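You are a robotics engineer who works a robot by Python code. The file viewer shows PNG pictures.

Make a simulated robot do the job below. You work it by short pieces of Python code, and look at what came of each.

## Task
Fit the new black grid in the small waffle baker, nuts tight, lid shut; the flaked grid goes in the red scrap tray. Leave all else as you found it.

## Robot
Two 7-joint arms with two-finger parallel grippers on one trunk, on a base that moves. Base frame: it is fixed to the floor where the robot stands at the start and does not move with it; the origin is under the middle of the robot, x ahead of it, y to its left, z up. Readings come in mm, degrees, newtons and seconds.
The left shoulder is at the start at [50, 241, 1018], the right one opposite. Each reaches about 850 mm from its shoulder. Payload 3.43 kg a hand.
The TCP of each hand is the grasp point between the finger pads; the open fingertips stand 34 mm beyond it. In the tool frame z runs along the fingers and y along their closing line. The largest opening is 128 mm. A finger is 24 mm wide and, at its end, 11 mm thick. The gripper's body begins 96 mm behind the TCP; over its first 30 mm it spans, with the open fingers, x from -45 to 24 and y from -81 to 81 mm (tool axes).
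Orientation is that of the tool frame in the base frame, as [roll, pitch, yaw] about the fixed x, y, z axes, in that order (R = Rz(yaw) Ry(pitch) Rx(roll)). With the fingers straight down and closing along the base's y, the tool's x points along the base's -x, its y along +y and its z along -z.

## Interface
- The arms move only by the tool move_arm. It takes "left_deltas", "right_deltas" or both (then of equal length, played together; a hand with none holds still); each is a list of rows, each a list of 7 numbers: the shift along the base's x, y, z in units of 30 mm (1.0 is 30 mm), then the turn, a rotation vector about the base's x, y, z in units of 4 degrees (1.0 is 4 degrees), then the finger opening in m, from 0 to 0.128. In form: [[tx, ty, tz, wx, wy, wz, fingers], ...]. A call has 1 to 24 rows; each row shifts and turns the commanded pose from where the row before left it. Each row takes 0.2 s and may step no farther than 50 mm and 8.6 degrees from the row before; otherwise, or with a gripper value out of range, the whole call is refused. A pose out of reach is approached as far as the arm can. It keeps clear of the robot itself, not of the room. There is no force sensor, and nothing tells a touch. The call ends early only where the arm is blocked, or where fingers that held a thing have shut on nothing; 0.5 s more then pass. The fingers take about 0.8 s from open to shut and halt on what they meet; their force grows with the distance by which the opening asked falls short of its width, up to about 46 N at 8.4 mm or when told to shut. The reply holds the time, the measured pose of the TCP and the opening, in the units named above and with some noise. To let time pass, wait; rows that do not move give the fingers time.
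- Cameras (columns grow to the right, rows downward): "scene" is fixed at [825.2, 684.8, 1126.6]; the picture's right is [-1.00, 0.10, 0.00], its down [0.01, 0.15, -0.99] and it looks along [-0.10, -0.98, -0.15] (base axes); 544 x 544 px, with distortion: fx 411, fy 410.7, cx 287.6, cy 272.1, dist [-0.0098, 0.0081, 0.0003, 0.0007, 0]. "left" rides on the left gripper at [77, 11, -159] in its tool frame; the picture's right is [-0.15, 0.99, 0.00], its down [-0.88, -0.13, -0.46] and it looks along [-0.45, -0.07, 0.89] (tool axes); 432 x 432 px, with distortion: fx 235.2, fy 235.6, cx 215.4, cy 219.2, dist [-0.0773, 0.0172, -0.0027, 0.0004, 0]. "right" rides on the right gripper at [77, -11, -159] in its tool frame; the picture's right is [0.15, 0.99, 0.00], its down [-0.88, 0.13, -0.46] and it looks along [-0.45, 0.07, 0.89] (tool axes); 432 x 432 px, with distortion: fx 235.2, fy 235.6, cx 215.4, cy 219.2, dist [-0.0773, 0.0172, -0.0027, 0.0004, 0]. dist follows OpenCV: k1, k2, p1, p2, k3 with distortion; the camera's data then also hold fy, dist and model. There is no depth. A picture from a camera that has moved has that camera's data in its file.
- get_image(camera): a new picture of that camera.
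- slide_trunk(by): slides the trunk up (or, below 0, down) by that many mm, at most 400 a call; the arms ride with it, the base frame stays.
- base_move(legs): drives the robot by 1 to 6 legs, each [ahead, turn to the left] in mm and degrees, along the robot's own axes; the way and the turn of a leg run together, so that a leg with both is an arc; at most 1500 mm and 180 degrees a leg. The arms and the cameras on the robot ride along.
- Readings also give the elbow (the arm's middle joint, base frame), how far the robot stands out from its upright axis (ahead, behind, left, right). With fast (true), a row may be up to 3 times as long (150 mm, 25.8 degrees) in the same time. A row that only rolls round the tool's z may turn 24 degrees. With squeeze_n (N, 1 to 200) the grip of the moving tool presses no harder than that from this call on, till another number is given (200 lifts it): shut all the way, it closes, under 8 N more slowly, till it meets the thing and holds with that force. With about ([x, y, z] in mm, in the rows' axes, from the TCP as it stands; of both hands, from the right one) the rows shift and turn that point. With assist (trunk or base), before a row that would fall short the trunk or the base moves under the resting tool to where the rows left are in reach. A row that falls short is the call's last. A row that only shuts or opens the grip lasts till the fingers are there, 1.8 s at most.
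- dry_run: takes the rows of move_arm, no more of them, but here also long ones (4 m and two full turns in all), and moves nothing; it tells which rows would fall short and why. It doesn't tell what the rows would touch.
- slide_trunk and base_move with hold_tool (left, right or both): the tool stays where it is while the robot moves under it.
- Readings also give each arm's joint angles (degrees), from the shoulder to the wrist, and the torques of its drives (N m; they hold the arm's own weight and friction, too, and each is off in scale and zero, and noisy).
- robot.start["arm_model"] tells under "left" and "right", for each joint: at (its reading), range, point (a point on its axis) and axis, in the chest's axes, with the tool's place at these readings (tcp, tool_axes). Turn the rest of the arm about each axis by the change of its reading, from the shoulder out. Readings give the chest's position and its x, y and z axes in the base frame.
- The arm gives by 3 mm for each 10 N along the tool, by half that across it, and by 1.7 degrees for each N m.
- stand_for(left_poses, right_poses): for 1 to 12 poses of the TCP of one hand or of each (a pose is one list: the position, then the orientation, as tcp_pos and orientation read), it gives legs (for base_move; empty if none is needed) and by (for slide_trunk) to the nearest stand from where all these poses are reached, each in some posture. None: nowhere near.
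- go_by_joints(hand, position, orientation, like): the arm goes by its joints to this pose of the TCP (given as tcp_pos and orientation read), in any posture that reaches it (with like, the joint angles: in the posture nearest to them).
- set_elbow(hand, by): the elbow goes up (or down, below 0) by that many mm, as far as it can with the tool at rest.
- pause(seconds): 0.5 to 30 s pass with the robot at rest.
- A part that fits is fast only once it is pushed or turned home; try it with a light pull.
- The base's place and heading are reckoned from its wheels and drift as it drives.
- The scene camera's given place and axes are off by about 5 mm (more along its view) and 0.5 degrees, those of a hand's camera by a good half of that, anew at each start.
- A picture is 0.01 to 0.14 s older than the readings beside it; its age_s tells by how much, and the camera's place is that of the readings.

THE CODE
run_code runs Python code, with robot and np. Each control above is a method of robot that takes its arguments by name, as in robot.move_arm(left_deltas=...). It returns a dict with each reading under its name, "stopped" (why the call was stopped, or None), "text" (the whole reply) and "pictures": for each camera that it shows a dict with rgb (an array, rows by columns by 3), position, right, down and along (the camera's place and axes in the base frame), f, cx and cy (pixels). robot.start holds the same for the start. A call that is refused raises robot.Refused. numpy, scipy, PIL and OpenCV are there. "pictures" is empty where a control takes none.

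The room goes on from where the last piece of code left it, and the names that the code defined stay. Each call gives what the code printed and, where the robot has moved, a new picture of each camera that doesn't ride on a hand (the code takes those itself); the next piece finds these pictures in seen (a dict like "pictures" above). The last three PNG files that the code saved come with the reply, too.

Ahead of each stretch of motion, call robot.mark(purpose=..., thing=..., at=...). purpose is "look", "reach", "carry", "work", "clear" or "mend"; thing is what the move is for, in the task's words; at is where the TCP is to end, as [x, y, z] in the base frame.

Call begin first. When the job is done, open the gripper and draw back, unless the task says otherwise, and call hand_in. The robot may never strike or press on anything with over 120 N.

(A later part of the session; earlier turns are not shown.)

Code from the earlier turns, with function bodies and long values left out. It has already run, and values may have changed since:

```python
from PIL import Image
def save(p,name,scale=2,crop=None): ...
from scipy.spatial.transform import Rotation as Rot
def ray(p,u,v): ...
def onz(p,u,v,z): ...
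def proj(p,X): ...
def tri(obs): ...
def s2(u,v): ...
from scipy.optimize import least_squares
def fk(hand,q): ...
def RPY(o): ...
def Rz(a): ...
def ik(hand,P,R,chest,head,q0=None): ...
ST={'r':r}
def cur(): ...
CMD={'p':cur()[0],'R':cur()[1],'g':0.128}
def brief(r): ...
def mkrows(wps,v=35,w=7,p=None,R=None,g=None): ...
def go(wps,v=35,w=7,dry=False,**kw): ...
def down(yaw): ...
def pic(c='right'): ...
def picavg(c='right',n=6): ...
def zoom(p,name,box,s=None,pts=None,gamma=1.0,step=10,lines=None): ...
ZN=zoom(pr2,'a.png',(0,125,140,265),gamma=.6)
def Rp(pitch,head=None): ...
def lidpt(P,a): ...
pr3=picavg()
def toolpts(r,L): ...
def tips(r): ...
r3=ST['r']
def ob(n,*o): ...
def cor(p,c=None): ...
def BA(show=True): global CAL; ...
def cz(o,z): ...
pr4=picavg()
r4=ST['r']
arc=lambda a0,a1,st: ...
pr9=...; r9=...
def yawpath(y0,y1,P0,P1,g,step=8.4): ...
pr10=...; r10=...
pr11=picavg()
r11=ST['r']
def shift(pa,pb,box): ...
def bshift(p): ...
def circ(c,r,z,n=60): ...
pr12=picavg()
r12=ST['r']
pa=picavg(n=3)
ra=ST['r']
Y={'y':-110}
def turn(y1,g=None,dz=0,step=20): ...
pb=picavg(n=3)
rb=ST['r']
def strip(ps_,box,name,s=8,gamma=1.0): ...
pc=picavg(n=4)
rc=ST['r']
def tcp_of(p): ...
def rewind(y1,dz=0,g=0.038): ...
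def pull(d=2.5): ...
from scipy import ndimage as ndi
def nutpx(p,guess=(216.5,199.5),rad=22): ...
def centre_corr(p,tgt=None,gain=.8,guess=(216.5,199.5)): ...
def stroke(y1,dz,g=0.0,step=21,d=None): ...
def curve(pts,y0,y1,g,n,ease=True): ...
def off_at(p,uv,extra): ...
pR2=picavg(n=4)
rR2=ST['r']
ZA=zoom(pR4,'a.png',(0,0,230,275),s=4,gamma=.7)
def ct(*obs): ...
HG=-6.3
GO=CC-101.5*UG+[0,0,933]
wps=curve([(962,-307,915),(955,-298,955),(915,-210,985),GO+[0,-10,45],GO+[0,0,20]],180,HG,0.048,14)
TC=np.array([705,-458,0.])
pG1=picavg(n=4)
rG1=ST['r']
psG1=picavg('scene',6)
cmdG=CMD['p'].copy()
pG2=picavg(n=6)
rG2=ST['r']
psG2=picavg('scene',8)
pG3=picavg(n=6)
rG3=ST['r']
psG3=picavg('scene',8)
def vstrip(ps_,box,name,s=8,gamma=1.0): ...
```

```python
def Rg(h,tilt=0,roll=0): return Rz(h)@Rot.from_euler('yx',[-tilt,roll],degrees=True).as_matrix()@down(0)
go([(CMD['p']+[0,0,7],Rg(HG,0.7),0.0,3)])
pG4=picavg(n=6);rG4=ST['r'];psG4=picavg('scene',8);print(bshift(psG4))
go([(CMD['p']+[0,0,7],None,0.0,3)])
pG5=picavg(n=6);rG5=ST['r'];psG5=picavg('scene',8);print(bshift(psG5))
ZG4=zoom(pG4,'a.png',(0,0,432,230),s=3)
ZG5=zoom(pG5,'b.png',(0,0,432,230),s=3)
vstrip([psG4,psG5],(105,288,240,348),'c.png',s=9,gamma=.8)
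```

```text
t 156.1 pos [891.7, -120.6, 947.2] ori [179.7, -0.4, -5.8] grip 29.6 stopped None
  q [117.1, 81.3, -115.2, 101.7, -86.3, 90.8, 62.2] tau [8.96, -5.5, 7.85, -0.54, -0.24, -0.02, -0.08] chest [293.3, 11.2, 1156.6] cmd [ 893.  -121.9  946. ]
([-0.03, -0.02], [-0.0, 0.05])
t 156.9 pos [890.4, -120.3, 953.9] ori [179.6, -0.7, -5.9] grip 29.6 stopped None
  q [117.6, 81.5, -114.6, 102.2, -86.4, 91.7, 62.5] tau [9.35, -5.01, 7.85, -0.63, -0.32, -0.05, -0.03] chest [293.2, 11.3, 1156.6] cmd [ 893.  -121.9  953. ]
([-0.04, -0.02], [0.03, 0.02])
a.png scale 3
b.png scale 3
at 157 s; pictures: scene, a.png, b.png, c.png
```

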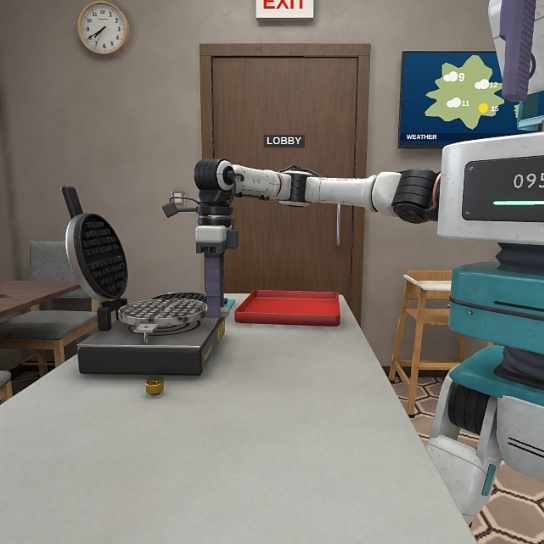

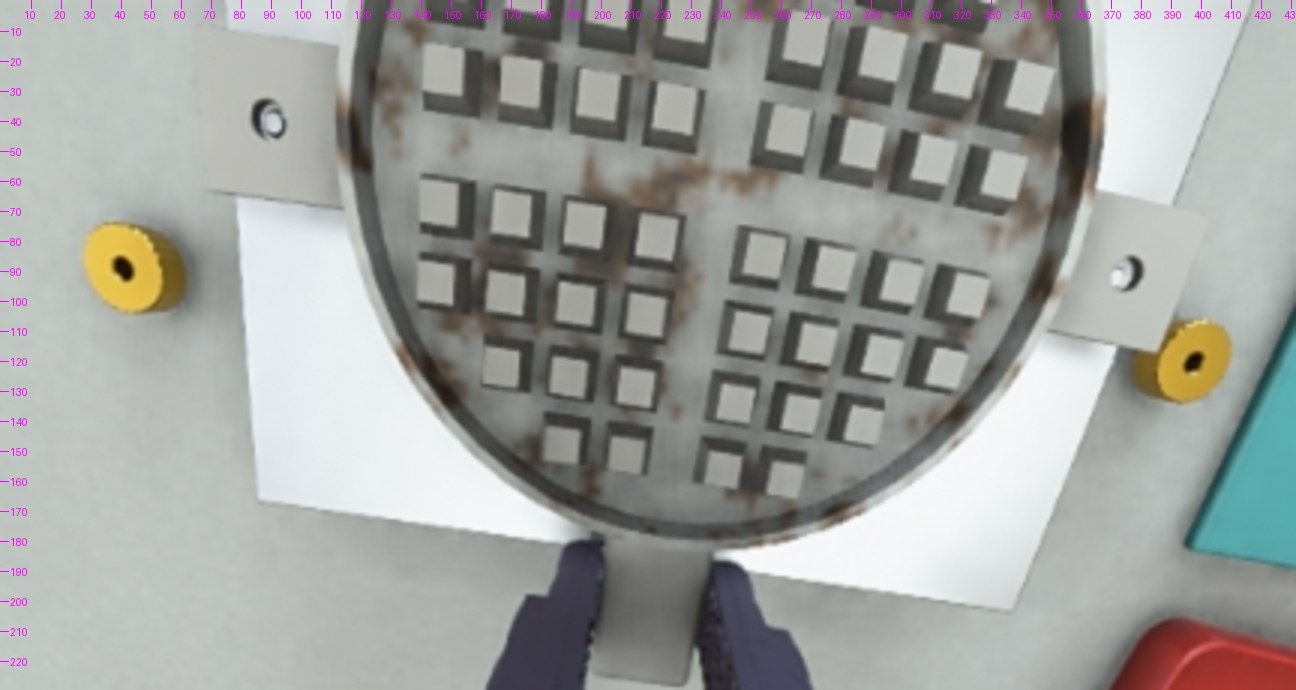

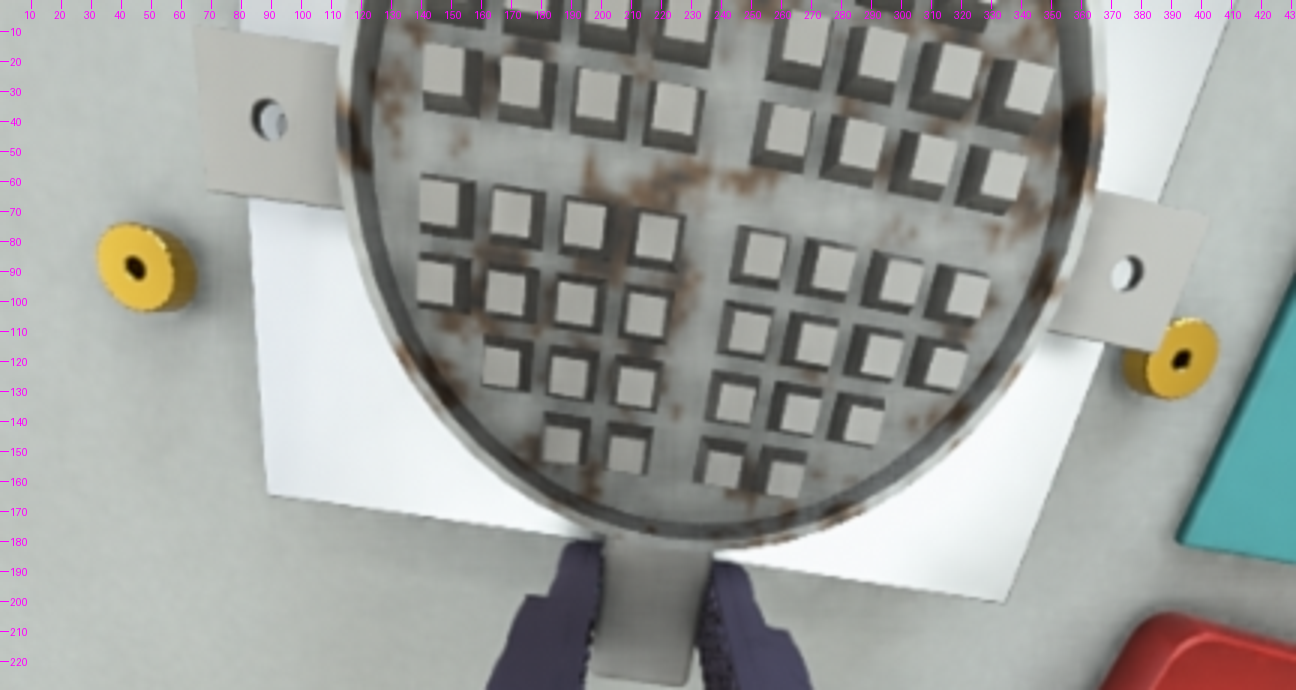

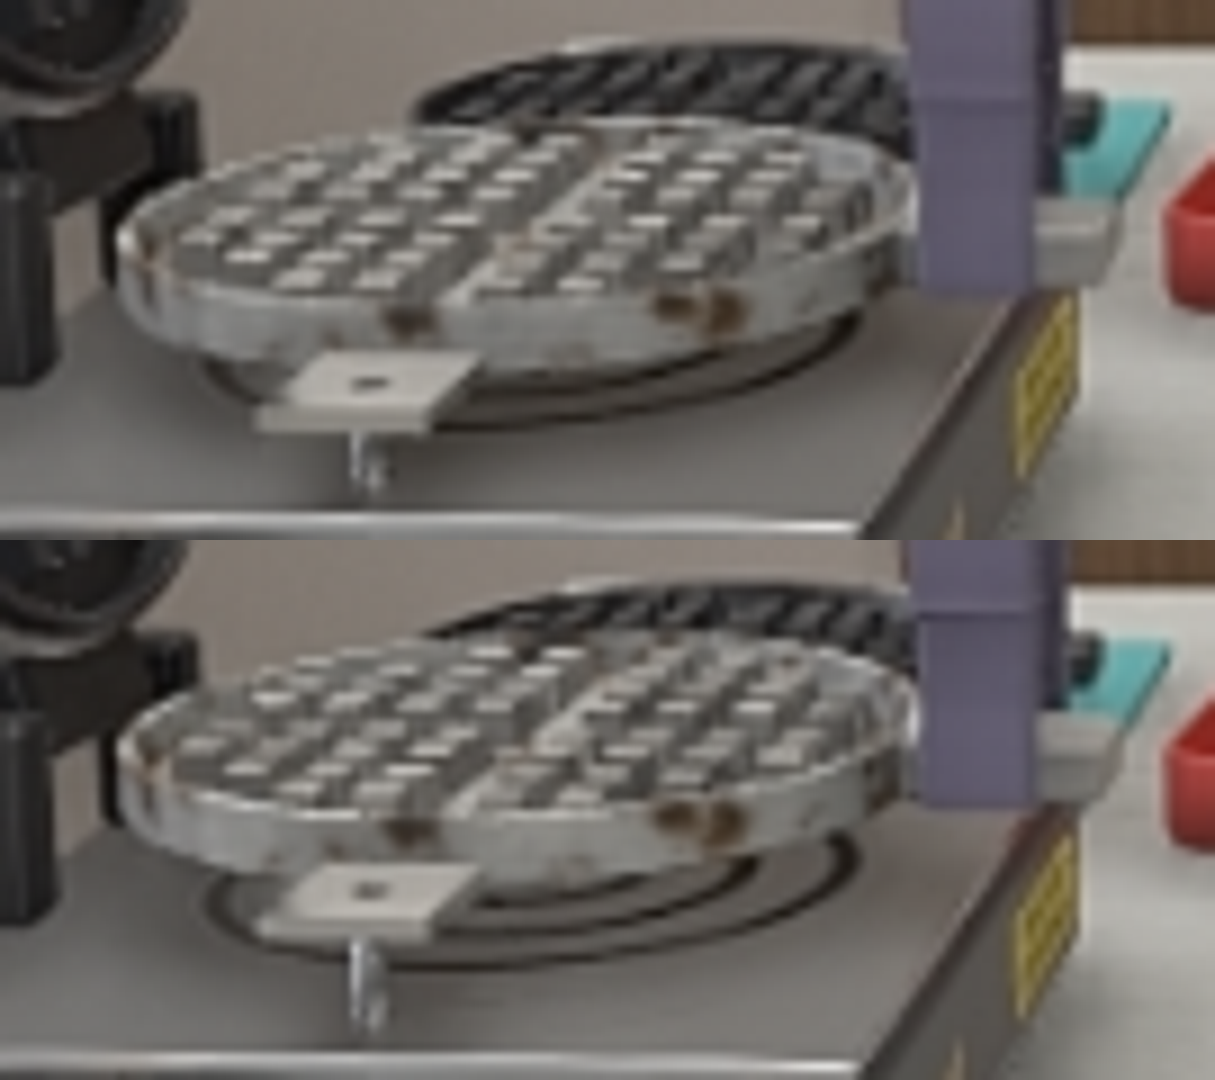

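```python
hT=-140;PTray=TC-94*Rz(hT)[:,0]
go([(CMD['p']+[-4,0.5,7],None,0.0,8),(CMD['p']+[-16,2,13],None,0.0,15),(CMD['p']+[-34,2,17],None,0.0,20)])
w=curve([(825,-160,976),(790,-290,968),PTray+[0,0,935],PTray+[0,0,918]],HG,hT,0.0,20)
hs=np.linspace(HG,hT,21)[1:]
w=[(x[0],Rg(h,0.6),0.0,50,8.5) for x,h in zip(w,hs)]
t=robot.dry_run(right_deltas=mkrows(w+[(PTray+[0,0,874],None,0,50)])[0])['text'];print(t)
if 'short' not in t:
    go(w);Y['y']=hT
    pT=picavg(n=3);psT=picavg('scene',4);save(pT,'r.png',2)
    rT=ST['r']
    outline=[(101+85*np.cos(a),85*np.sin(a),36) for a in np.linspace(0,2*np.pi,40)]
    ears=[(85,121,36),(117,121,36),(117,-121,36),(85,-121,36),(85,121,36)]
    L=[[x*[1,1,0]+[0,0,866] for x in toolpts(rT,o)] for o in (outline,ears,[(16,15,36),(-29,15,36),(-29,-15,36),(16,-15,36)])]
    zoom(cor(pT),'r.png',(0,0,432,300),s=3,lines=L);zoom(cor(psT),'b.png',(200,240,360,340),gamma=.8,lines=L)
    print(L[1])
```

```text
t 158.2 pos [856.1, -117.2, 972.4] ori [179.7, -0.7, -5.9] grip 29.6 stopped None
  q [119.8, 84.7, -111.8, 110.2, -85.6, 96.3, 67.8] tau [7.66, -5.3, 7.2, -0.68, -0.29, 0.03, -0.08] chest [293.3, 11.3, 1156.6] cmd [ 859.  -119.9  970. ]
every row is in reach
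t 162.7 pos [773.5, -397.4, 919.3] ori [-179.9, -0.1, -139.4] grip 29.6 stopped None
  q [92.1, 129.4, -90.7, 109.1, -91.2, 91.5, 155.8] tau [-3.48, -0.86, 7.1, -0.08, -0.03, 0.48, 0.0] chest [291.6, 13.1, 1157.7] cmd [ 777.  -397.6  918. ]
r.png scale 3
b.png scale 6
[array([ 630.2, -360.9,  866. ]), array([ 605.9, -381.8,  866. ]), array([ 763.4, -565.5,  866. ]), array([ 787.7, -544.7,  866. ]), array([ 630.2, -360.9,  866. ])]
at 163 s; pictures: scene, r.png, b.png
```

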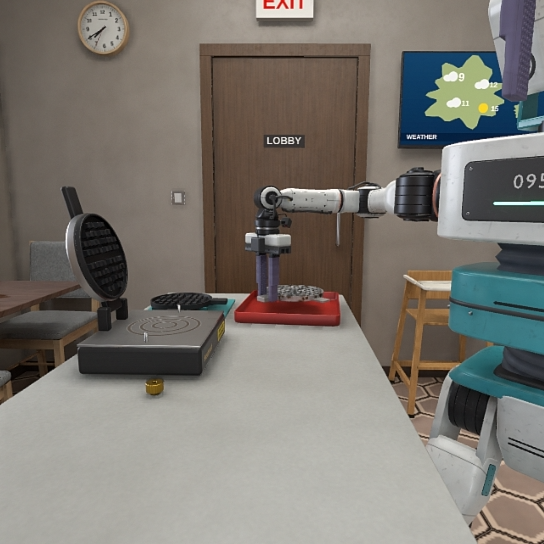

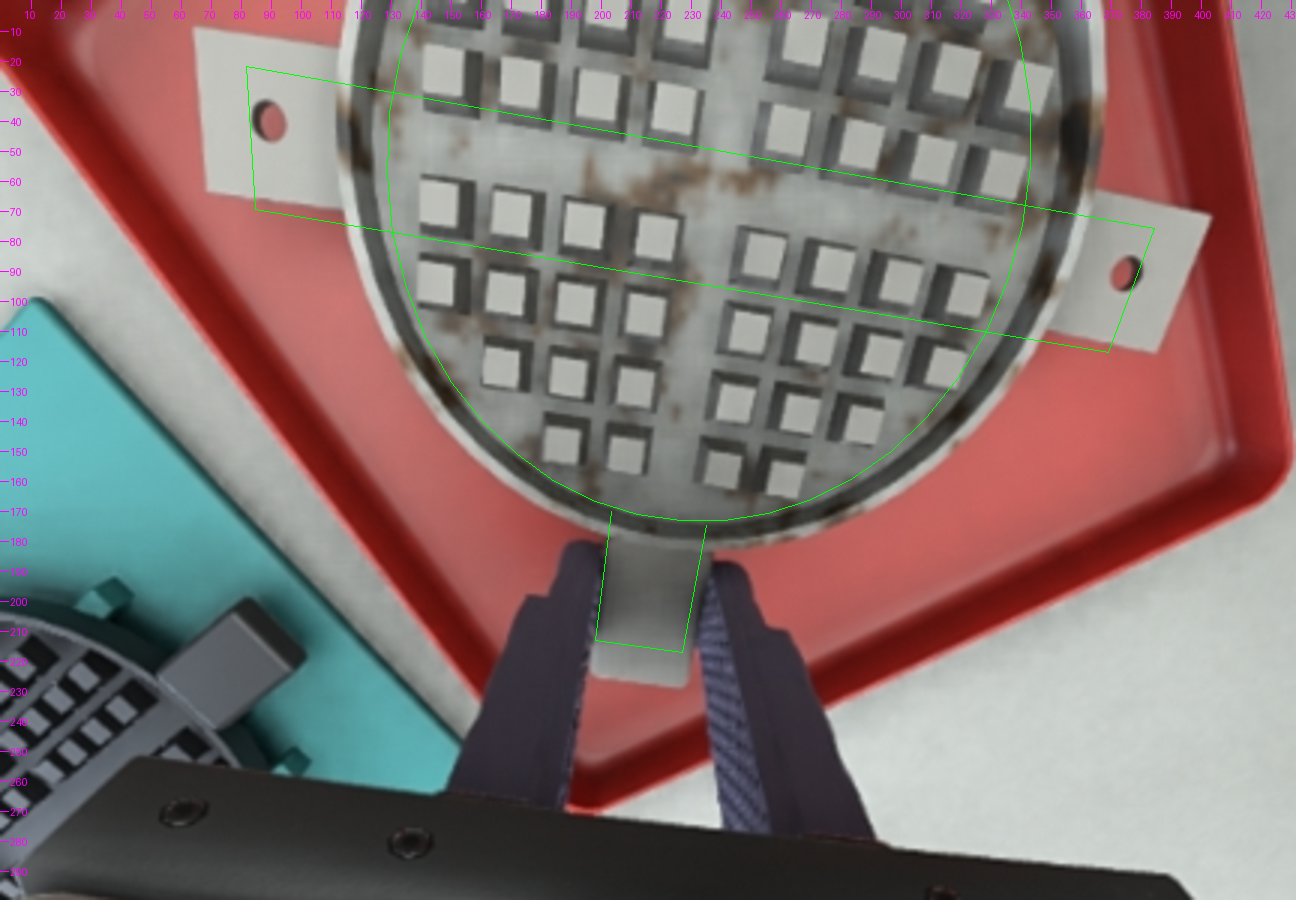

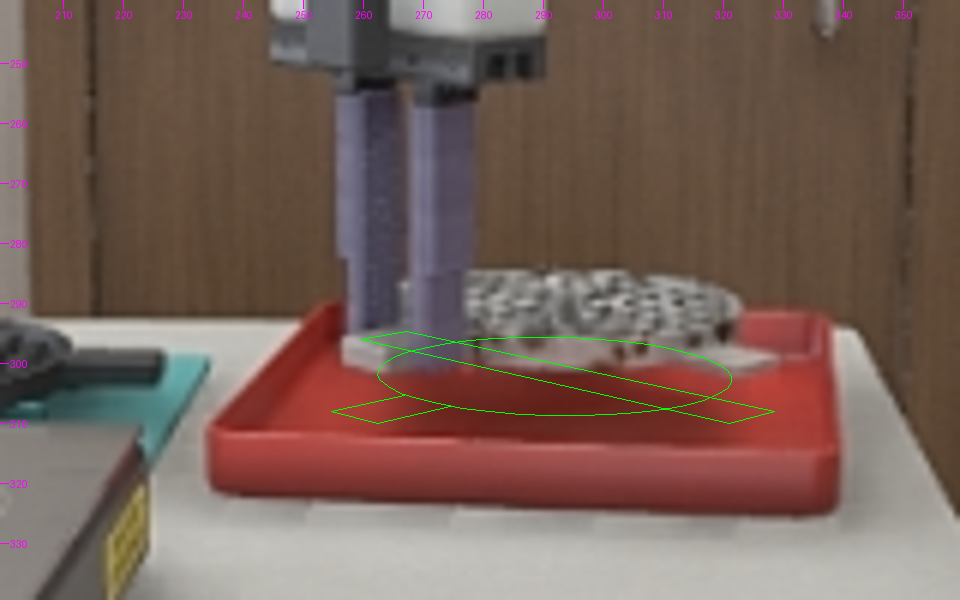

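```python
go([(PTray+[0,0,884],Rg(hT,0.3),0.0,10),(PTray+[0,0,874],Rg(hT,0.0),0.0,3)])
pT2=picavg(n=3);psT2=picavg('scene',4);save(pT2,'r.png',2)
zoom(cor(psT2),'b.png',(200,240,360,340),gamma=.8)
ZT2=zoom(pT2,'a.png',(0,160,170,290),gamma=.7)
```

```text
t 164.6 pos [775.4, -394.8, 879.4] ori [179.8, -0.3, -139.3] grip 29.6 stopped None
  q [93.2, 128.6, -98.8, 108.1, -93.8, 85.1, 155.9] tau [-3.73, -1.47, 5.86, 0.17, 0.1, 0.62, 0.0] chest [291.2, 13.5, 1158.2] cmd [ 777.  -397.6  874. ]
b.png scale 6
a.png scale 6
at 165 s; pictures: scene, r.png, b.png, a.png
```

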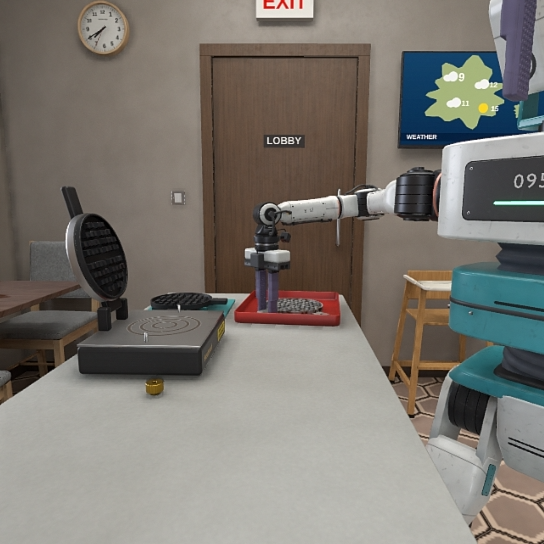

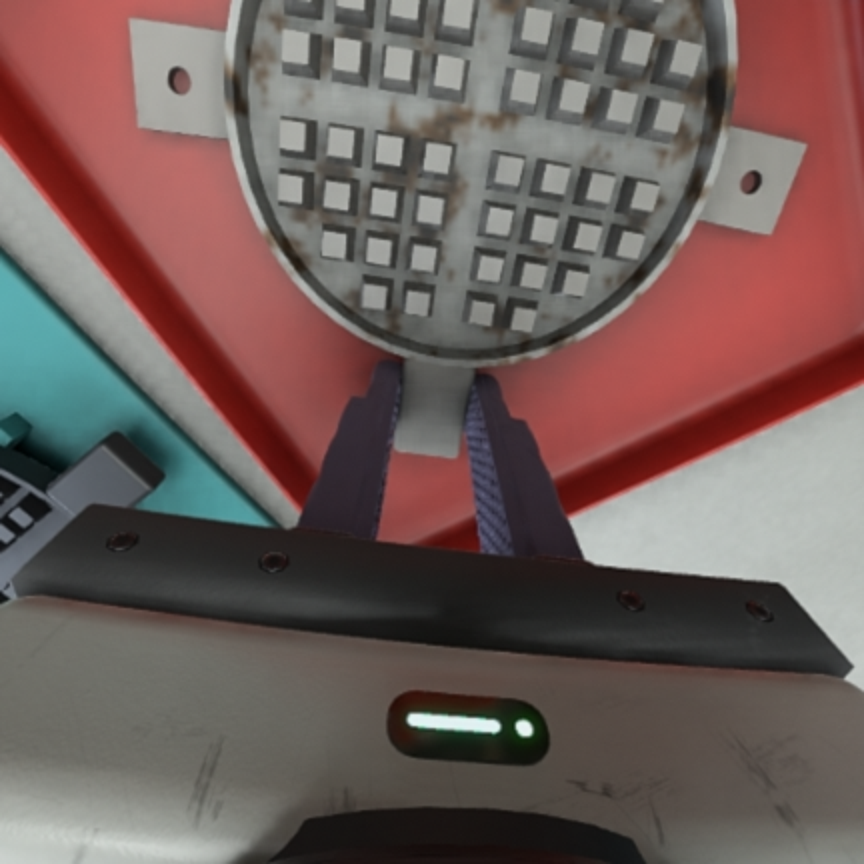

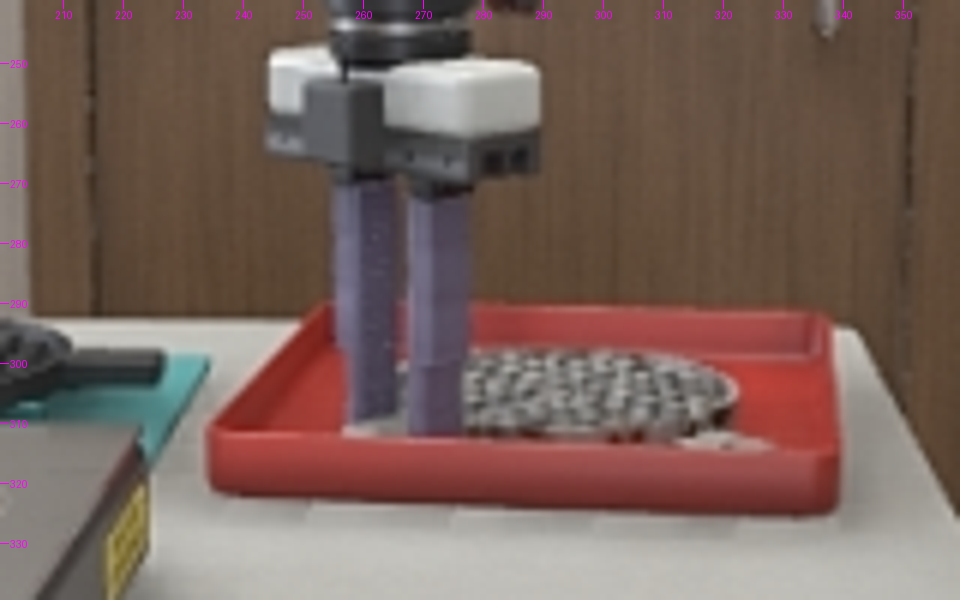

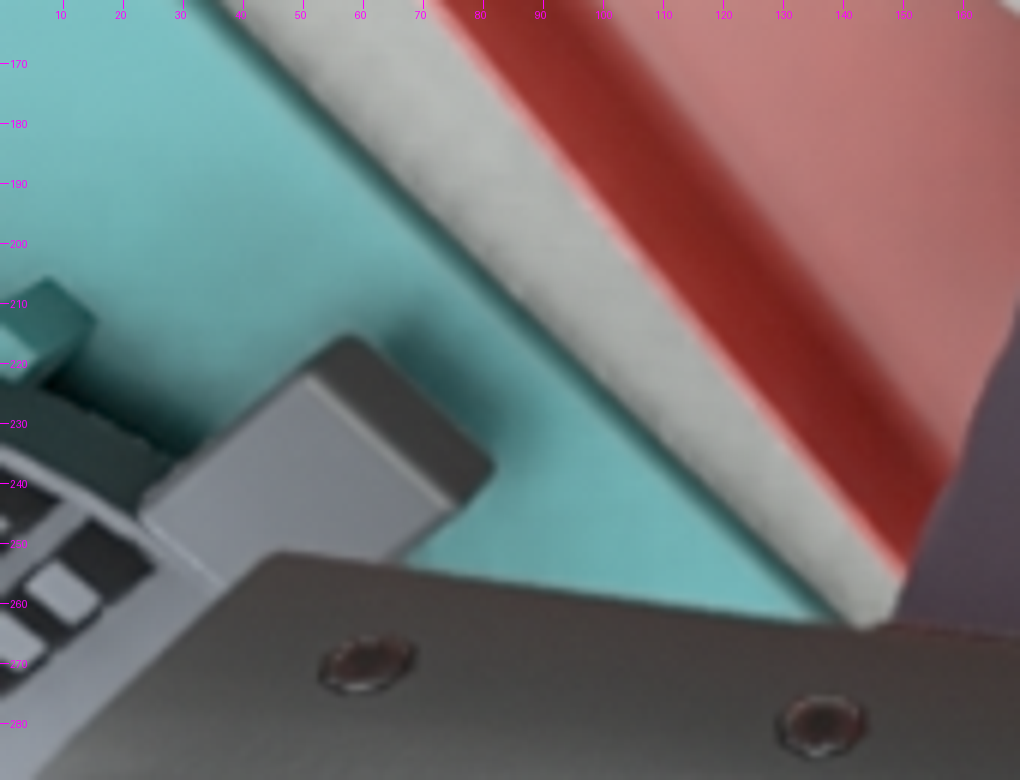

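```python
eL=ct(ZA(72,303),ZN(437,183),ZT2(456,508));eR=ct(ZN(332,178),ZT2(308,376));iR=ct(ZN(356,333),ZT2(140,516));print(eL,eR,iR)
hole=np.array([1021.9,-375.3,865.9]);holeR=cz(ZN(134,566),865.9);print(holeR,np.linalg.norm(hole-holeR),np.degrees(np.arctan2(*(hole-holeR)[:2])))
hN=-7.5
e=(eL[0]+eR[0])/2
GN=e+27*Rz(hN)[:,0]+[2,-1.5,0];GN[2]=931-(908.5-e[2]);print(GN)
robot.mark(purpose='clear',thing='flaked grid',at=[777,-398,925])
go([(CMD['p']+[0,0,3],None,0.0),(None,None,0.048)])
w=curve([PTray+[0,0,905],PTray+[14,-8,932],(850,-438,945),GN+[-4,2,34],GN+[0,0,22]],hT,hN,0.048,11)
t=robot.dry_run(right_deltas=mkrows(w+[(GN,None,0,50)])[0])['text'];print(t)
if 'short' not in t:
    robot.mark(purpose='reach',thing='new black grid',at=list(GN))
    go(w,fast=True);Y['y']=hN
    pN1=picavg(n=5);rN1=ST['r'];psN1=picavg('scene',6)
    ZN1=zoom(cor(pN1),'a.png',(0,0,432,290),s=3,gamma=.8,pts=[x+[0,0,e[2]-x[2]] for x in tips(rN1)])
    zoom(cor(psN1),'b.png',(140,265,350,345),gamma=.8,pts=tips(rN1))
```

```text
(array([ 886.2, -451.3,  875.4]), [array([-0.5,  0.9]), array([-0.1, -0.2]), array([0.6, 0. ])]) (array([ 884.8, -478.4,  875.9]), [array([ 0.4, -0.3]), array([-1.3,  0.1])]) (array([ 925.9, -483.3,  876.3]), [array([ 0.4, -0.3]), array([-1.2,  0.1])])
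[1002.2 -584.8  865.9] 210.38212315797904 5.361074820610959
[ 914.3 -469.9  898.2]
t 165.4 pos [775.2, -395.4, 880.5] ori [180.0, 0.0, -139.5] grip 47.4 stopped None
  q [93.1, 129.1, -98.5, 108.3, -93.7, 84.9, 155.8] tau [-2.73, 0.08, 6.13, 0.48, 0.04, 0.05, -0.08] chest [291.4, 13.5, 1158.1] cmd [ 777.  -397.6  877. ]
every row is in reach
t 168.1 pos [914.6, -466.1, 924.1] ori [179.6, 0.0, -6.8] grip 47.4 stopped None
  q [88.1, 103.5, -88.3, 63.4, -89.9, 90.2, 3.4] tau [1.12, 1.33, 5.67, 0.2, -0.08, -0.04, -0.01] chest [291.4, 13.5, 1157.9] cmd [ 914.3 -469.9  920.2]
a.png scale 3
b.png scale 5
at 168 s; pictures: scene, a.png, b.png
```

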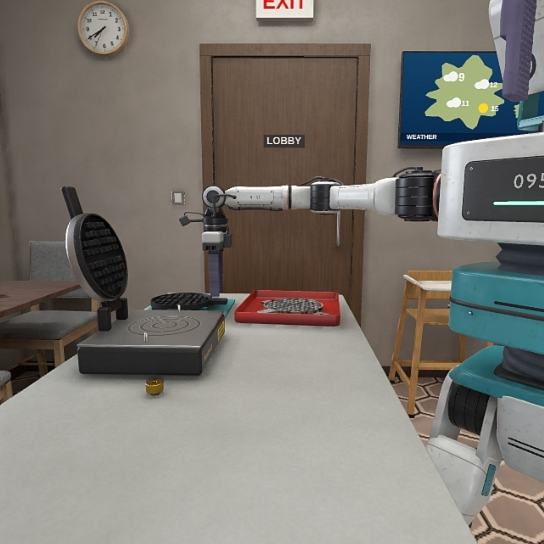

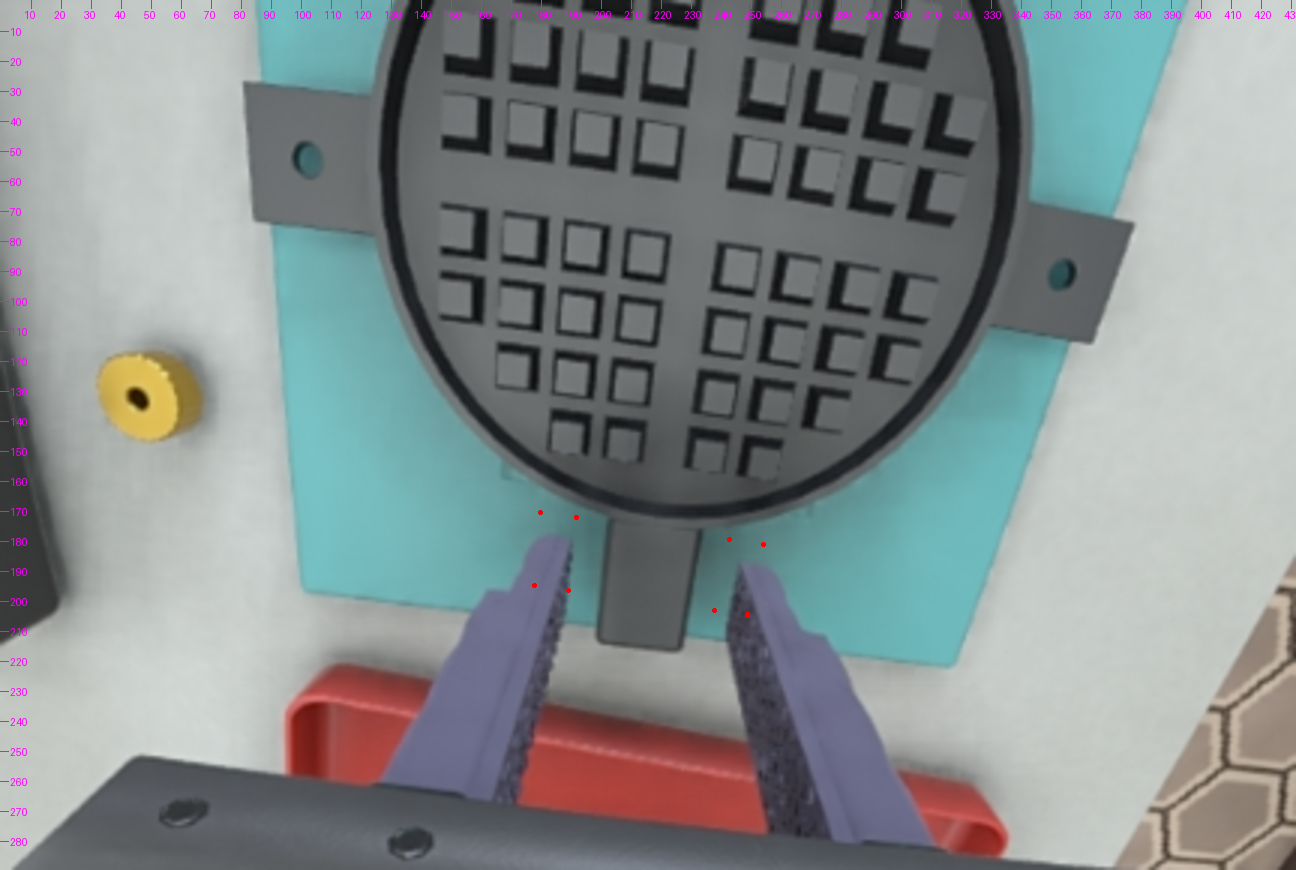

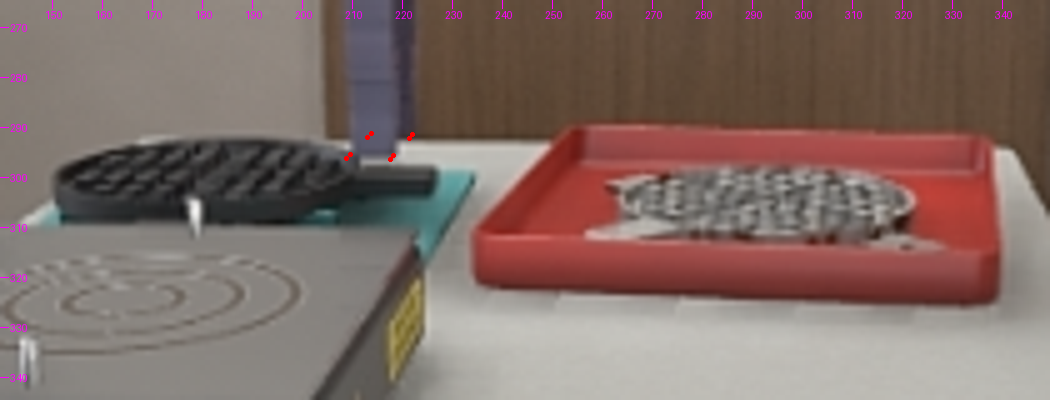

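```python
def toolcam(p=None):
    q=dict(pN1 if p is None else p);q.pop('cor',None)
    R=down(180)
    # nominal mount from an average of pictures
    q['position'],q['right'],q['down'],q['along']=MOUNT
    return cor(q)
pairs=[(pr9,r9),(pr10,r10),(pr11,r11),(pr12,r12),(pa,ra),(pb,rb),(pc,rc),(pG1,rG1),(pG2,rG2),(pG3,rG3),(pG4,rG4),(pG5,rG5),(pN1,rN1),(pR2,rR2),(pr3,r3),(pr4,r4),(pT,rT)]
M_=np.array([[RPY(r['right_orientation']).T@v for v in (p['position']-np.array(r['right_tcp_pos']),p['right'],p['down'],p['along'])] for p,r in pairs])
print(np.round(M_.mean(0),4).tolist(),np.round(M_.std(0),4).tolist())
MOUNT=M_.mean(0);MOUNT[0]=[77,-11,-159]
tc=toolcam()
def t3(X,Y_): return (X/3-.5,Y_/3-.5)
old_px=[t3(*x) for x in [(193,27),(207,191),(269,121),(1127,273),(1213,216),(1157,353)]]
oldP=np.array([onz(tc,*uv,33.0) for uv in old_px]);print(oldP)
oldH=np.array([onz(tc,*t3(*uv),23.5) for uv in [(590,674),(686,688)]]);print(oldH)
new_px=np.array([t3(*x) for x in [(244,82),(254,220),(308,160),(1062,274),(1135,223),(1093,344),(597,641),(681,651)]])
model=np.vstack([oldP,oldH])
def pnp(model,px,w=None,sig_tilt=0.5):
    def f(x):
        return np.r_[((proj(tc,Rot.from_rotvec(np.radians(x[3:])).apply(model)+x[:3])-px)/.4).ravel(),x[3:5]/sig_tilt]
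    s=least_squares(f,np.zeros(6));return s.x,s.fun*.4
x,res=pnp(model,new_px);print(np.round(x,2).tolist(),res)
```

```text
[[76.7432, -11.2194, -158.6383], [0.1461, 0.9893, -0.0004], [-0.8807, 0.1299, -0.4555], [-0.4505, 0.0669, 0.8902]] [[1.3119, 1.0319, 0.7859], [0.0012, 0.0002, 0.0011], [0.0008, 0.0009, 0.0015], [0.0015, 0.0013, 0.0008]]
[[ 119.3 -121.6   33. ]
 [  87.3 -121.7   33. ]
 [ 103.4 -105.4   33. ]
 [ 103.1  105.6   33. ]
 [ 118.8  121.9   33. ]
 [  86.8  121.8   33. ]]
[[-25.  -14.6  23.5]
 [-25.5  14.6  23.5]]
[-2.28, -0.35, 27.54, 0.24, 0.31, -1.09] [-0.1 -0.1  0.2  0.2  0.2 -0.1 -0.1  0.   0.2 -0.1 -0.2 -0.1 -0.4 -0.
  0.2  0.3  0.2  0.3]
at 168 s; pictures: none, as the robot has not moved
```

```python
hN2=hN+1.09
go([(CMD['p']+down(hN)@np.array([-2.3,-0.35,27.0]),down(hN2),0.042,8)]);Y['y']=hN2
pN2=picavg(n=5);rN2=ST['r']
q=dict(tc);q['rgb']=pN2['rgb']
zoom(q,'a.png',(0,0,432,240),s=3,gamma=.8,pts=model)
```

```text
t 169.3 pos [911.3, -467.1, 898.4] ori [-179.9, 0.2, -5.8] grip 41.7 stopped None
  q [86.7, 103.9, -93.0, 63.6, -86.6, 85.1, 2.1] tau [0.58, 1.77, 5.7, -0.08, -0.06, 0.17, -0.07] chest [291.6, 13.4, 1157.9] cmd [ 912.  -469.2  893.2]
a.png scale 3
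at 169 s; pictures: scene, a.png
```

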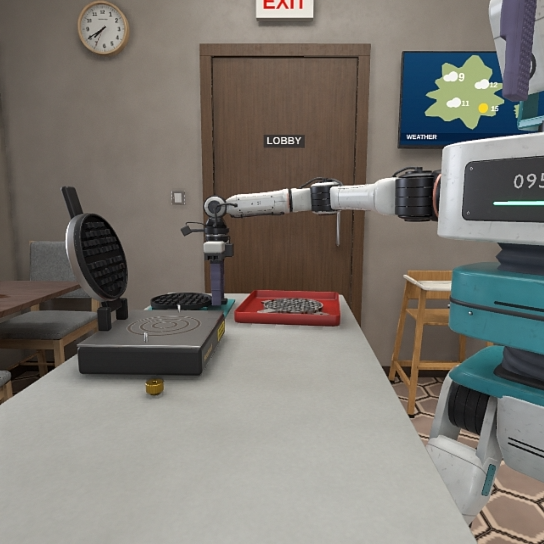

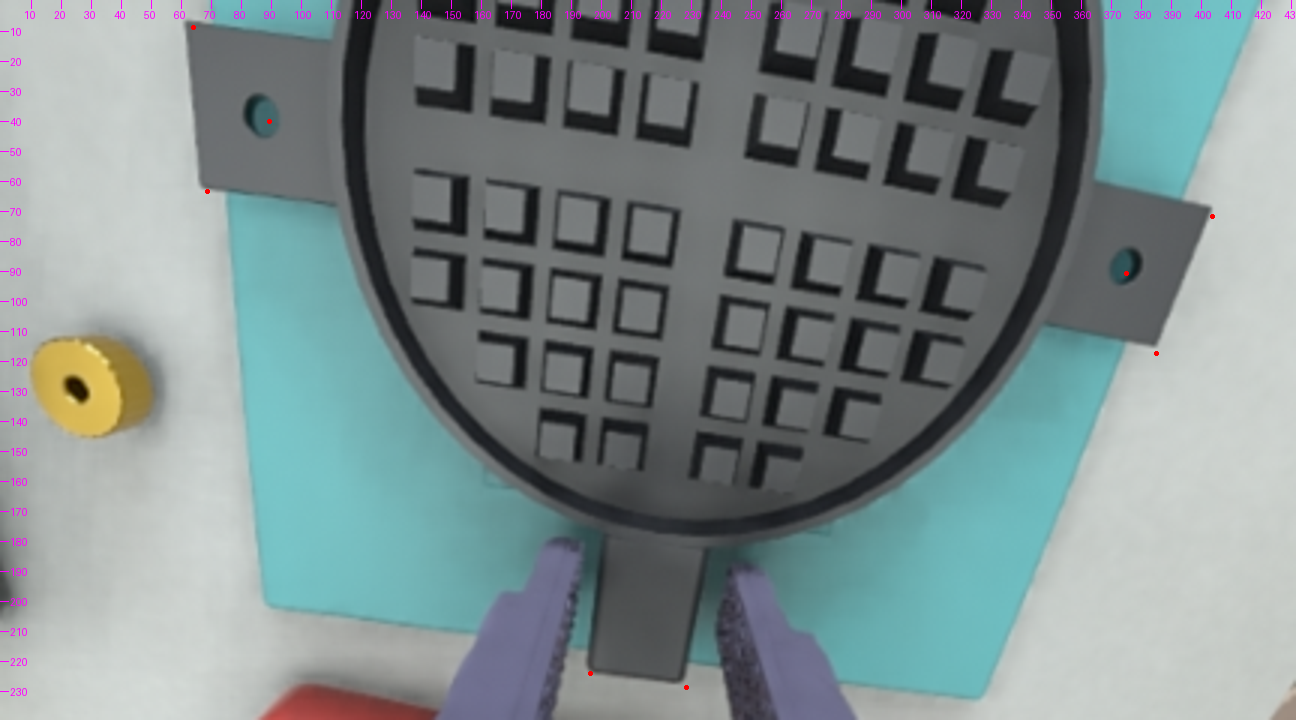

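```python
go([(CMD['p']+down(hN2)@np.array([1.0,-0.8,0]),None,0.038),(None,None,0.0)])
pN3=picavg(n=3)
robot.mark(purpose='carry',thing='new black grid',at=list(cmdG))
if ST['r']['right_grip_width']>27:
    go([(CMD['p']+[0,0,4],Rg(hN2,0.3),0.0,4),(CMD['p']+[0,0,12],Rg(hN2,0.5),0.0,8)])
    w=curve([(906,-466,935),(892,-420,962),(874,-300,972),(874,-190,972),(886,-130,966),cmdG+[0,0,30]],hN2,HG,0.0,17)
    w=[(x[0],Rg(HG,0.5),0.0,50,8.5) for x in w]
    t=robot.dry_run(right_deltas=mkrows(w)[0])['text'];print(t)
    if 'short' not in t:
        go(w);Y['y']=HG
        pN4=picavg(n=8);rN4=ST['r'];psN4=picavg('scene',8)
        q=dict(tc);q['rgb']=pN4['rgb']
        zoom(q,'a.png',(0,0,432,230),s=3,gamma=.8,pts=model)
        vstrip([psG5,psN4],(105,284,240,348),'c.png',s=9,gamma=.8)
```

```text
t 170.2 pos [911.1, -467.0, 895.4] ori [-179.9, 0.2, -5.8] grip 29.3 stopped None
  q [86.6, 103.6, -93.1, 63.4, -86.4, 84.9, 2.1] tau [1.24, 1.56, 5.48, -0.05, -0.11, -0.07, 0.06] chest [291.5, 13.5, 1157.9] cmd [ 913.1 -468.5  893.2]
t 171.1 pos [912.4, -467.1, 906.9] ori [-179.9, 0.2, -5.8] grip 29.3 stopped None
  q [86.5, 103.8, -90.8, 63.6, -87.4, 86.8, 2.2] tau [2.59, 1.68, 7.15, -0.21, -0.05, -0.38, -0.01] chest [292.0, 13.2, 1157.9] cmd [ 913.1 -468.5  905.2]
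every row is in reach
t 175.0 pos [890.4, -119.7, 962.4] ori [179.8, -0.3, -5.9] grip 29.3 stopped None
  q [87.2, 81.6, -79.3, 101.5, -89.2, 98.0, 62.4] tau [9.3, 1.42, 7.59, 0.3, -0.38, -0.21, -0.06] chest [291.8, 13.3, 1157.4] cmd [ 893.  -121.9  961. ]
a.png scale 3
at 175 s; pictures: scene, a.png, c.png
```

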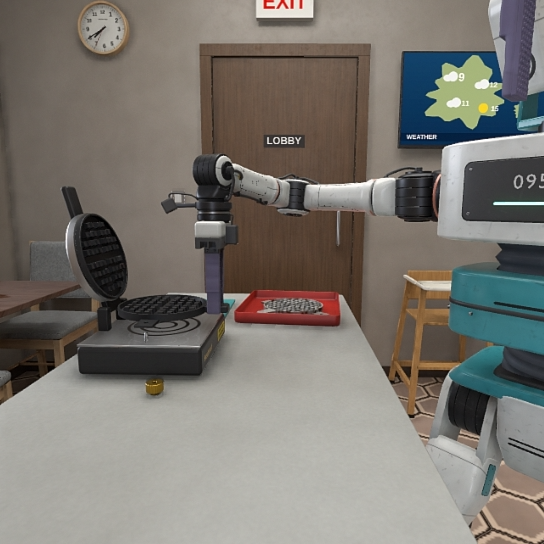

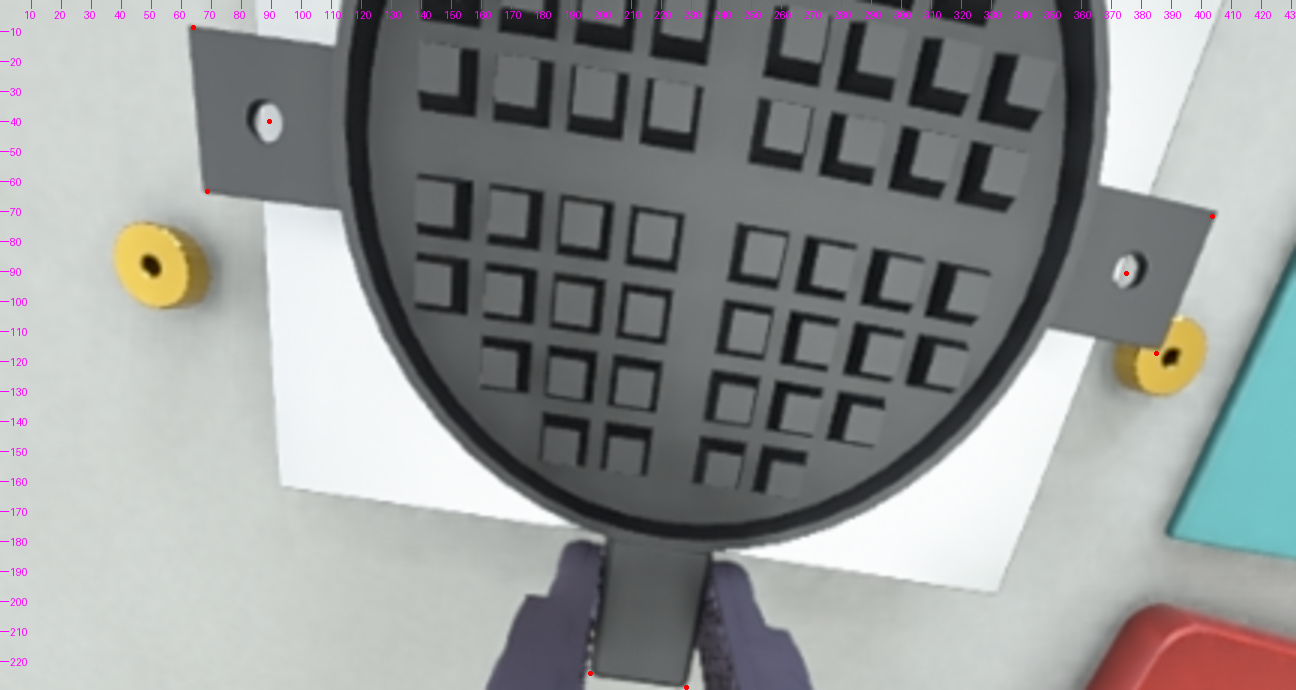

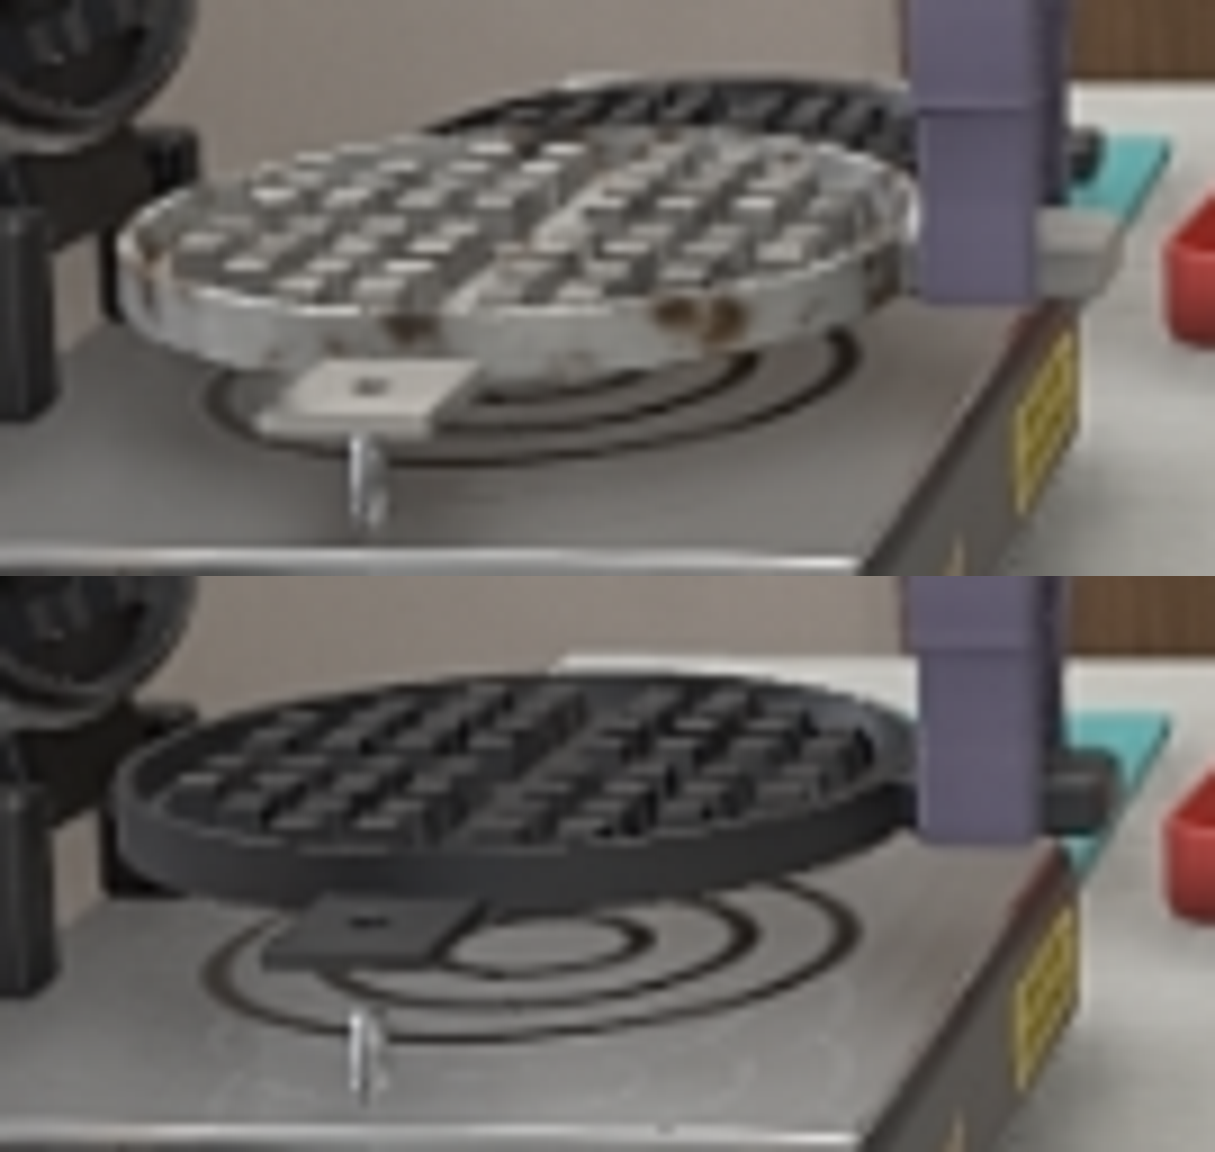

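```python
def edge_pts(p,a,b,w=3,n=None):
    g=np.asarray(p['rgb'],float).mean(2);a=np.array(a,float);b=np.array(b,float);L=np.linalg.norm(b-a);t=(b-a)/L;nn=np.array([-t[1],t[0]])
    s=np.arange(-w,w+.01,.1);out=[]
    co=ndi.spline_filter(g)
    for f in np.linspace(0,1,n or int(L)):
        c=a+(b-a)*f;P=c+s[:,None]*nn;v=ndi.map_coordinates(co,[P[:,1],P[:,0]],order=3,prefilter=False,mode='nearest');d=np.abs(np.gradient(v))
        k=np.argmax(d);ww=np.clip(d-0.5*d[k],0,None)*(np.abs(s-s[k])<1.5);out.append(c+nn*(ww@s)/ww.sum())
    return np.array(out)
def corner(p,c,e1,e2,z,L=(3,22)):
    c=np.array(c,float);ls=[]
    for e in (e1,e2):
        d=np.array(e,float)-c;d/=np.linalg.norm(d)
        P=np.array([onz(tc,*uv,z)[:2] for uv in edge_pts(p,c+d*L[0],c+d*L[1])]);m=P.mean(0);n=np.linalg.svd(P-m)[2][1];ls.append((n,n@m))
    X=np.linalg.solve([ls[0][0],ls[1][0]],[ls[0][1],ls[1][1]]);return proj(tc,[*X,z])[0]
def feats(p,fl,fr,nl,nr):
    fl=np.array(t3(*fl));fr=np.array(t3(*fr))
    return np.array([corner(p,fl,fl+[-1.9,-22],fl+[22,2.9],40,(3,40)),corner(p,fr,fr+[8.5,-22],fr+[-22,-3.2],40,(3,40)),nutpx(p,t3(*nl),24),nutpx(p,t3(*nr),20)])
F={'G1':feats(pG1,(272,492),(1005,600),(139,268),(1183,357)),
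   'G2':feats(pG2,(235,513),(1038,628),(92,264),(1230,363)),
   'G3':feats(pG3,(243,505),(1023,620),(101,264),(1213,360)),
   'G4':feats(pG4,(259,499),(1012,610),(123,268),(1194,361)),
   'G5':feats(pG5,(268,493),(1004,602),(135,267),(1182,359))}
def darkc(p,c,r=5):
    x0,y0=int(round(c[0]-r)),int(round(c[1]-r));a=np.asarray(p['rgb'],float)[y0:y0+2*r+1,x0:x0+2*r+1,0];w=np.clip((a.min()+np.percentile(a,75))/2-a,0,None)
    cy,cx=ndi.center_of_mass(w);return np.array([x0+cx,y0+cy])
def feats2(p,fl,fr,nl,nr):
    fl=np.array(t3(*fl));fr=np.array(t3(*fr))
    return np.array([corner(p,fl,fl+[-1.9,-22],fl+[22,2.9],40,(3,40)),corner(p,fr,fr+[8.5,-22],fr+[-22,-3.2],40,(3,40)),nutpx(p,t3(*nl),24),darkc(p,t3(*nr))])
F['N4']=feats2(pN4,(280,485),(997,592),(151,265),(1171,357))
print(F, darkc(pG5,t3(1182,359)))
WM=np.array([onz(tc,*uv,z) for uv,z in zip(F['G2'],(36.5,36.5,76.2,76.2))])
for z in (17,18,19,20,21): 
    S=np.array([onz(tc,*t3(*uv),z) for uv in [(241,104),(1158,273)]]);print(z,S.tolist(),np.linalg.norm(S[0]-S[1]))
def ears(p,cs):
    c=[np.array(t3(*x)) for x in cs]
    return np.array([corner(p,c[0],c[1],c[0]+[30,3.5],33,(3,30)),corner(p,c[1],c[0],c[1]+[30,4],33,(3,30)),corner(p,c[2],c[3],c[2]+[-30,-6.8],33,(3,30)),corner(p,c[3],c[2],c[3]+[-30,-6],33,(3,30))])
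Eo=ears(pT,[(193,27),(207,191),(1213,216),(1157,353)]);En=ears(pN4,[(189,27),(204,192),(1218,211),(1160,350)]);print(Eo,En)
EM=np.array([onz(tc,*uv,33) for uv in Eo]);xg,res=pnp(EM,En,sig_tilt=.15);print(np.round(xg,2).tolist(),res)
def app(x,P): return Rot.from_rotvec(np.radians(x[3:])).apply(P)+x[:3]
HO=oldP[[2,3]];HN=app(xg,HO)
S=np.array([onz(tc,*t3(*uv),20) for uv in [(241,104),(1158,273)]])
for k in F:
    x,res=pnp(WM,F[k],sig_tilt=1.0);d=app(x,S)-(HN if k[0]=='N' else HO);print(k,np.round(x,2).tolist(),'res',np.abs(res).max().round(2),'stud-hole',np.round(d,2).tolist())
```

```text
{'G1': array([[ 90.2, 163.9],
       [334.6, 199.2],
       [ 45.9,  88.8],
       [394. , 118.7]]), 'G2': array([[ 77.9, 170.2],
       [344.9, 208.9],
       [ 30.2,  87.8],
       [409.4, 120.7]]), 'G3': array([[ 80.8, 168.1],
       [340. , 205.7],
       [ 33.6,  87.6],
       [403.9, 120. ]]), 'G4': array([[ 85.8, 166. ],
       [336.6, 203.1],
       [ 40.7,  89.1],
       [397.4, 120.4]]), 'G5': array([[ 88.7, 163.9],
       [334.3, 200. ],
       [ 44.8,  88.9],
       [393.4, 119.6]]), 'N4': array([[ 93. , 161.4],
       [331.5, 197.1],
       [ 50. ,  88. ],
       [389.5, 118.4]])} [393.3 119.4]
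17 [[103.68113031836859, -103.54611391016914, 17.0], [102.29960438018193, 103.3622943996986, 17.0]] 206.91302047778635
18 [[103.82723366683054, -104.0625498452928, 18.0], [102.43798110880199, 104.00305904178497, 18.0]] 208.07024685000113
19 [[103.97333701529249, -104.57898578041649, 19.0], [102.57635783742205, 104.64382368387133, 19.0]] 209.22747322221593
20 [[104.11944036375445, -105.09542171554016, 20.0], [102.71473456604213, 105.28458832595771, 20.0]] 210.38469959443077
21 [[104.2655437122164, -105.61185765066385, 21.0], [102.8531112946622, 105.92535296804408, 21.0]] 211.54192596664558
[[ 63.9   8.3]
 [ 68.5  63.4]
 [403.8  71.4]
 [385.  117.4]] [[ 62.    7.8]
 [ 67.1  63.8]
 [405.5  69.9]
 [386.6 116.3]]
[0.24, 0.31, -1.6, 0.02, 0.01, -0.28] [ 0.1  0.2 -0.1 -0.2  0.  -0.1 -0.   0.1  0.1  0. ]
G1 [0.21, 0.26, 22.6, 0.06, -0.17, -0.05] res 0.26 stud-hole [[0.76, 0.43, 9.81], [-0.09, -0.19, 10.02]]
G2 [-0.0, 0.0, -0.0, 0.0, 0.0, 0.0] res 0.0 stud-hole [[0.72, 0.29, -13.0], [-0.34, -0.33, -13.0]]
G3 [-0.64, -1.09, 7.28, 0.08, 0.62, 0.04] res 0.25 stud-hole [[0.36, -0.75, -6.99], [-0.84, -1.38, -6.69]]
G4 [-0.53, -0.67, 15.41, 0.02, -0.28, 0.08] res 0.11 stud-hole [[0.23, -0.24, 2.89], [-1.11, -0.87, 2.95]]
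G5 [0.33, -0.57, 21.31, 0.07, -0.66, 0.07] res 0.26 stud-hole [[0.94, -0.17, 9.39], [-0.38, -0.8, 9.62]]
N4 [0.49, -0.23, 29.44, 0.01, -0.23, 0.14] res 0.09 stud-hole [[1.65, 0.53, 18.49], [-0.95, -0.1, 18.44]]
at 175 s; pictures: none, as the robot has not moved
```

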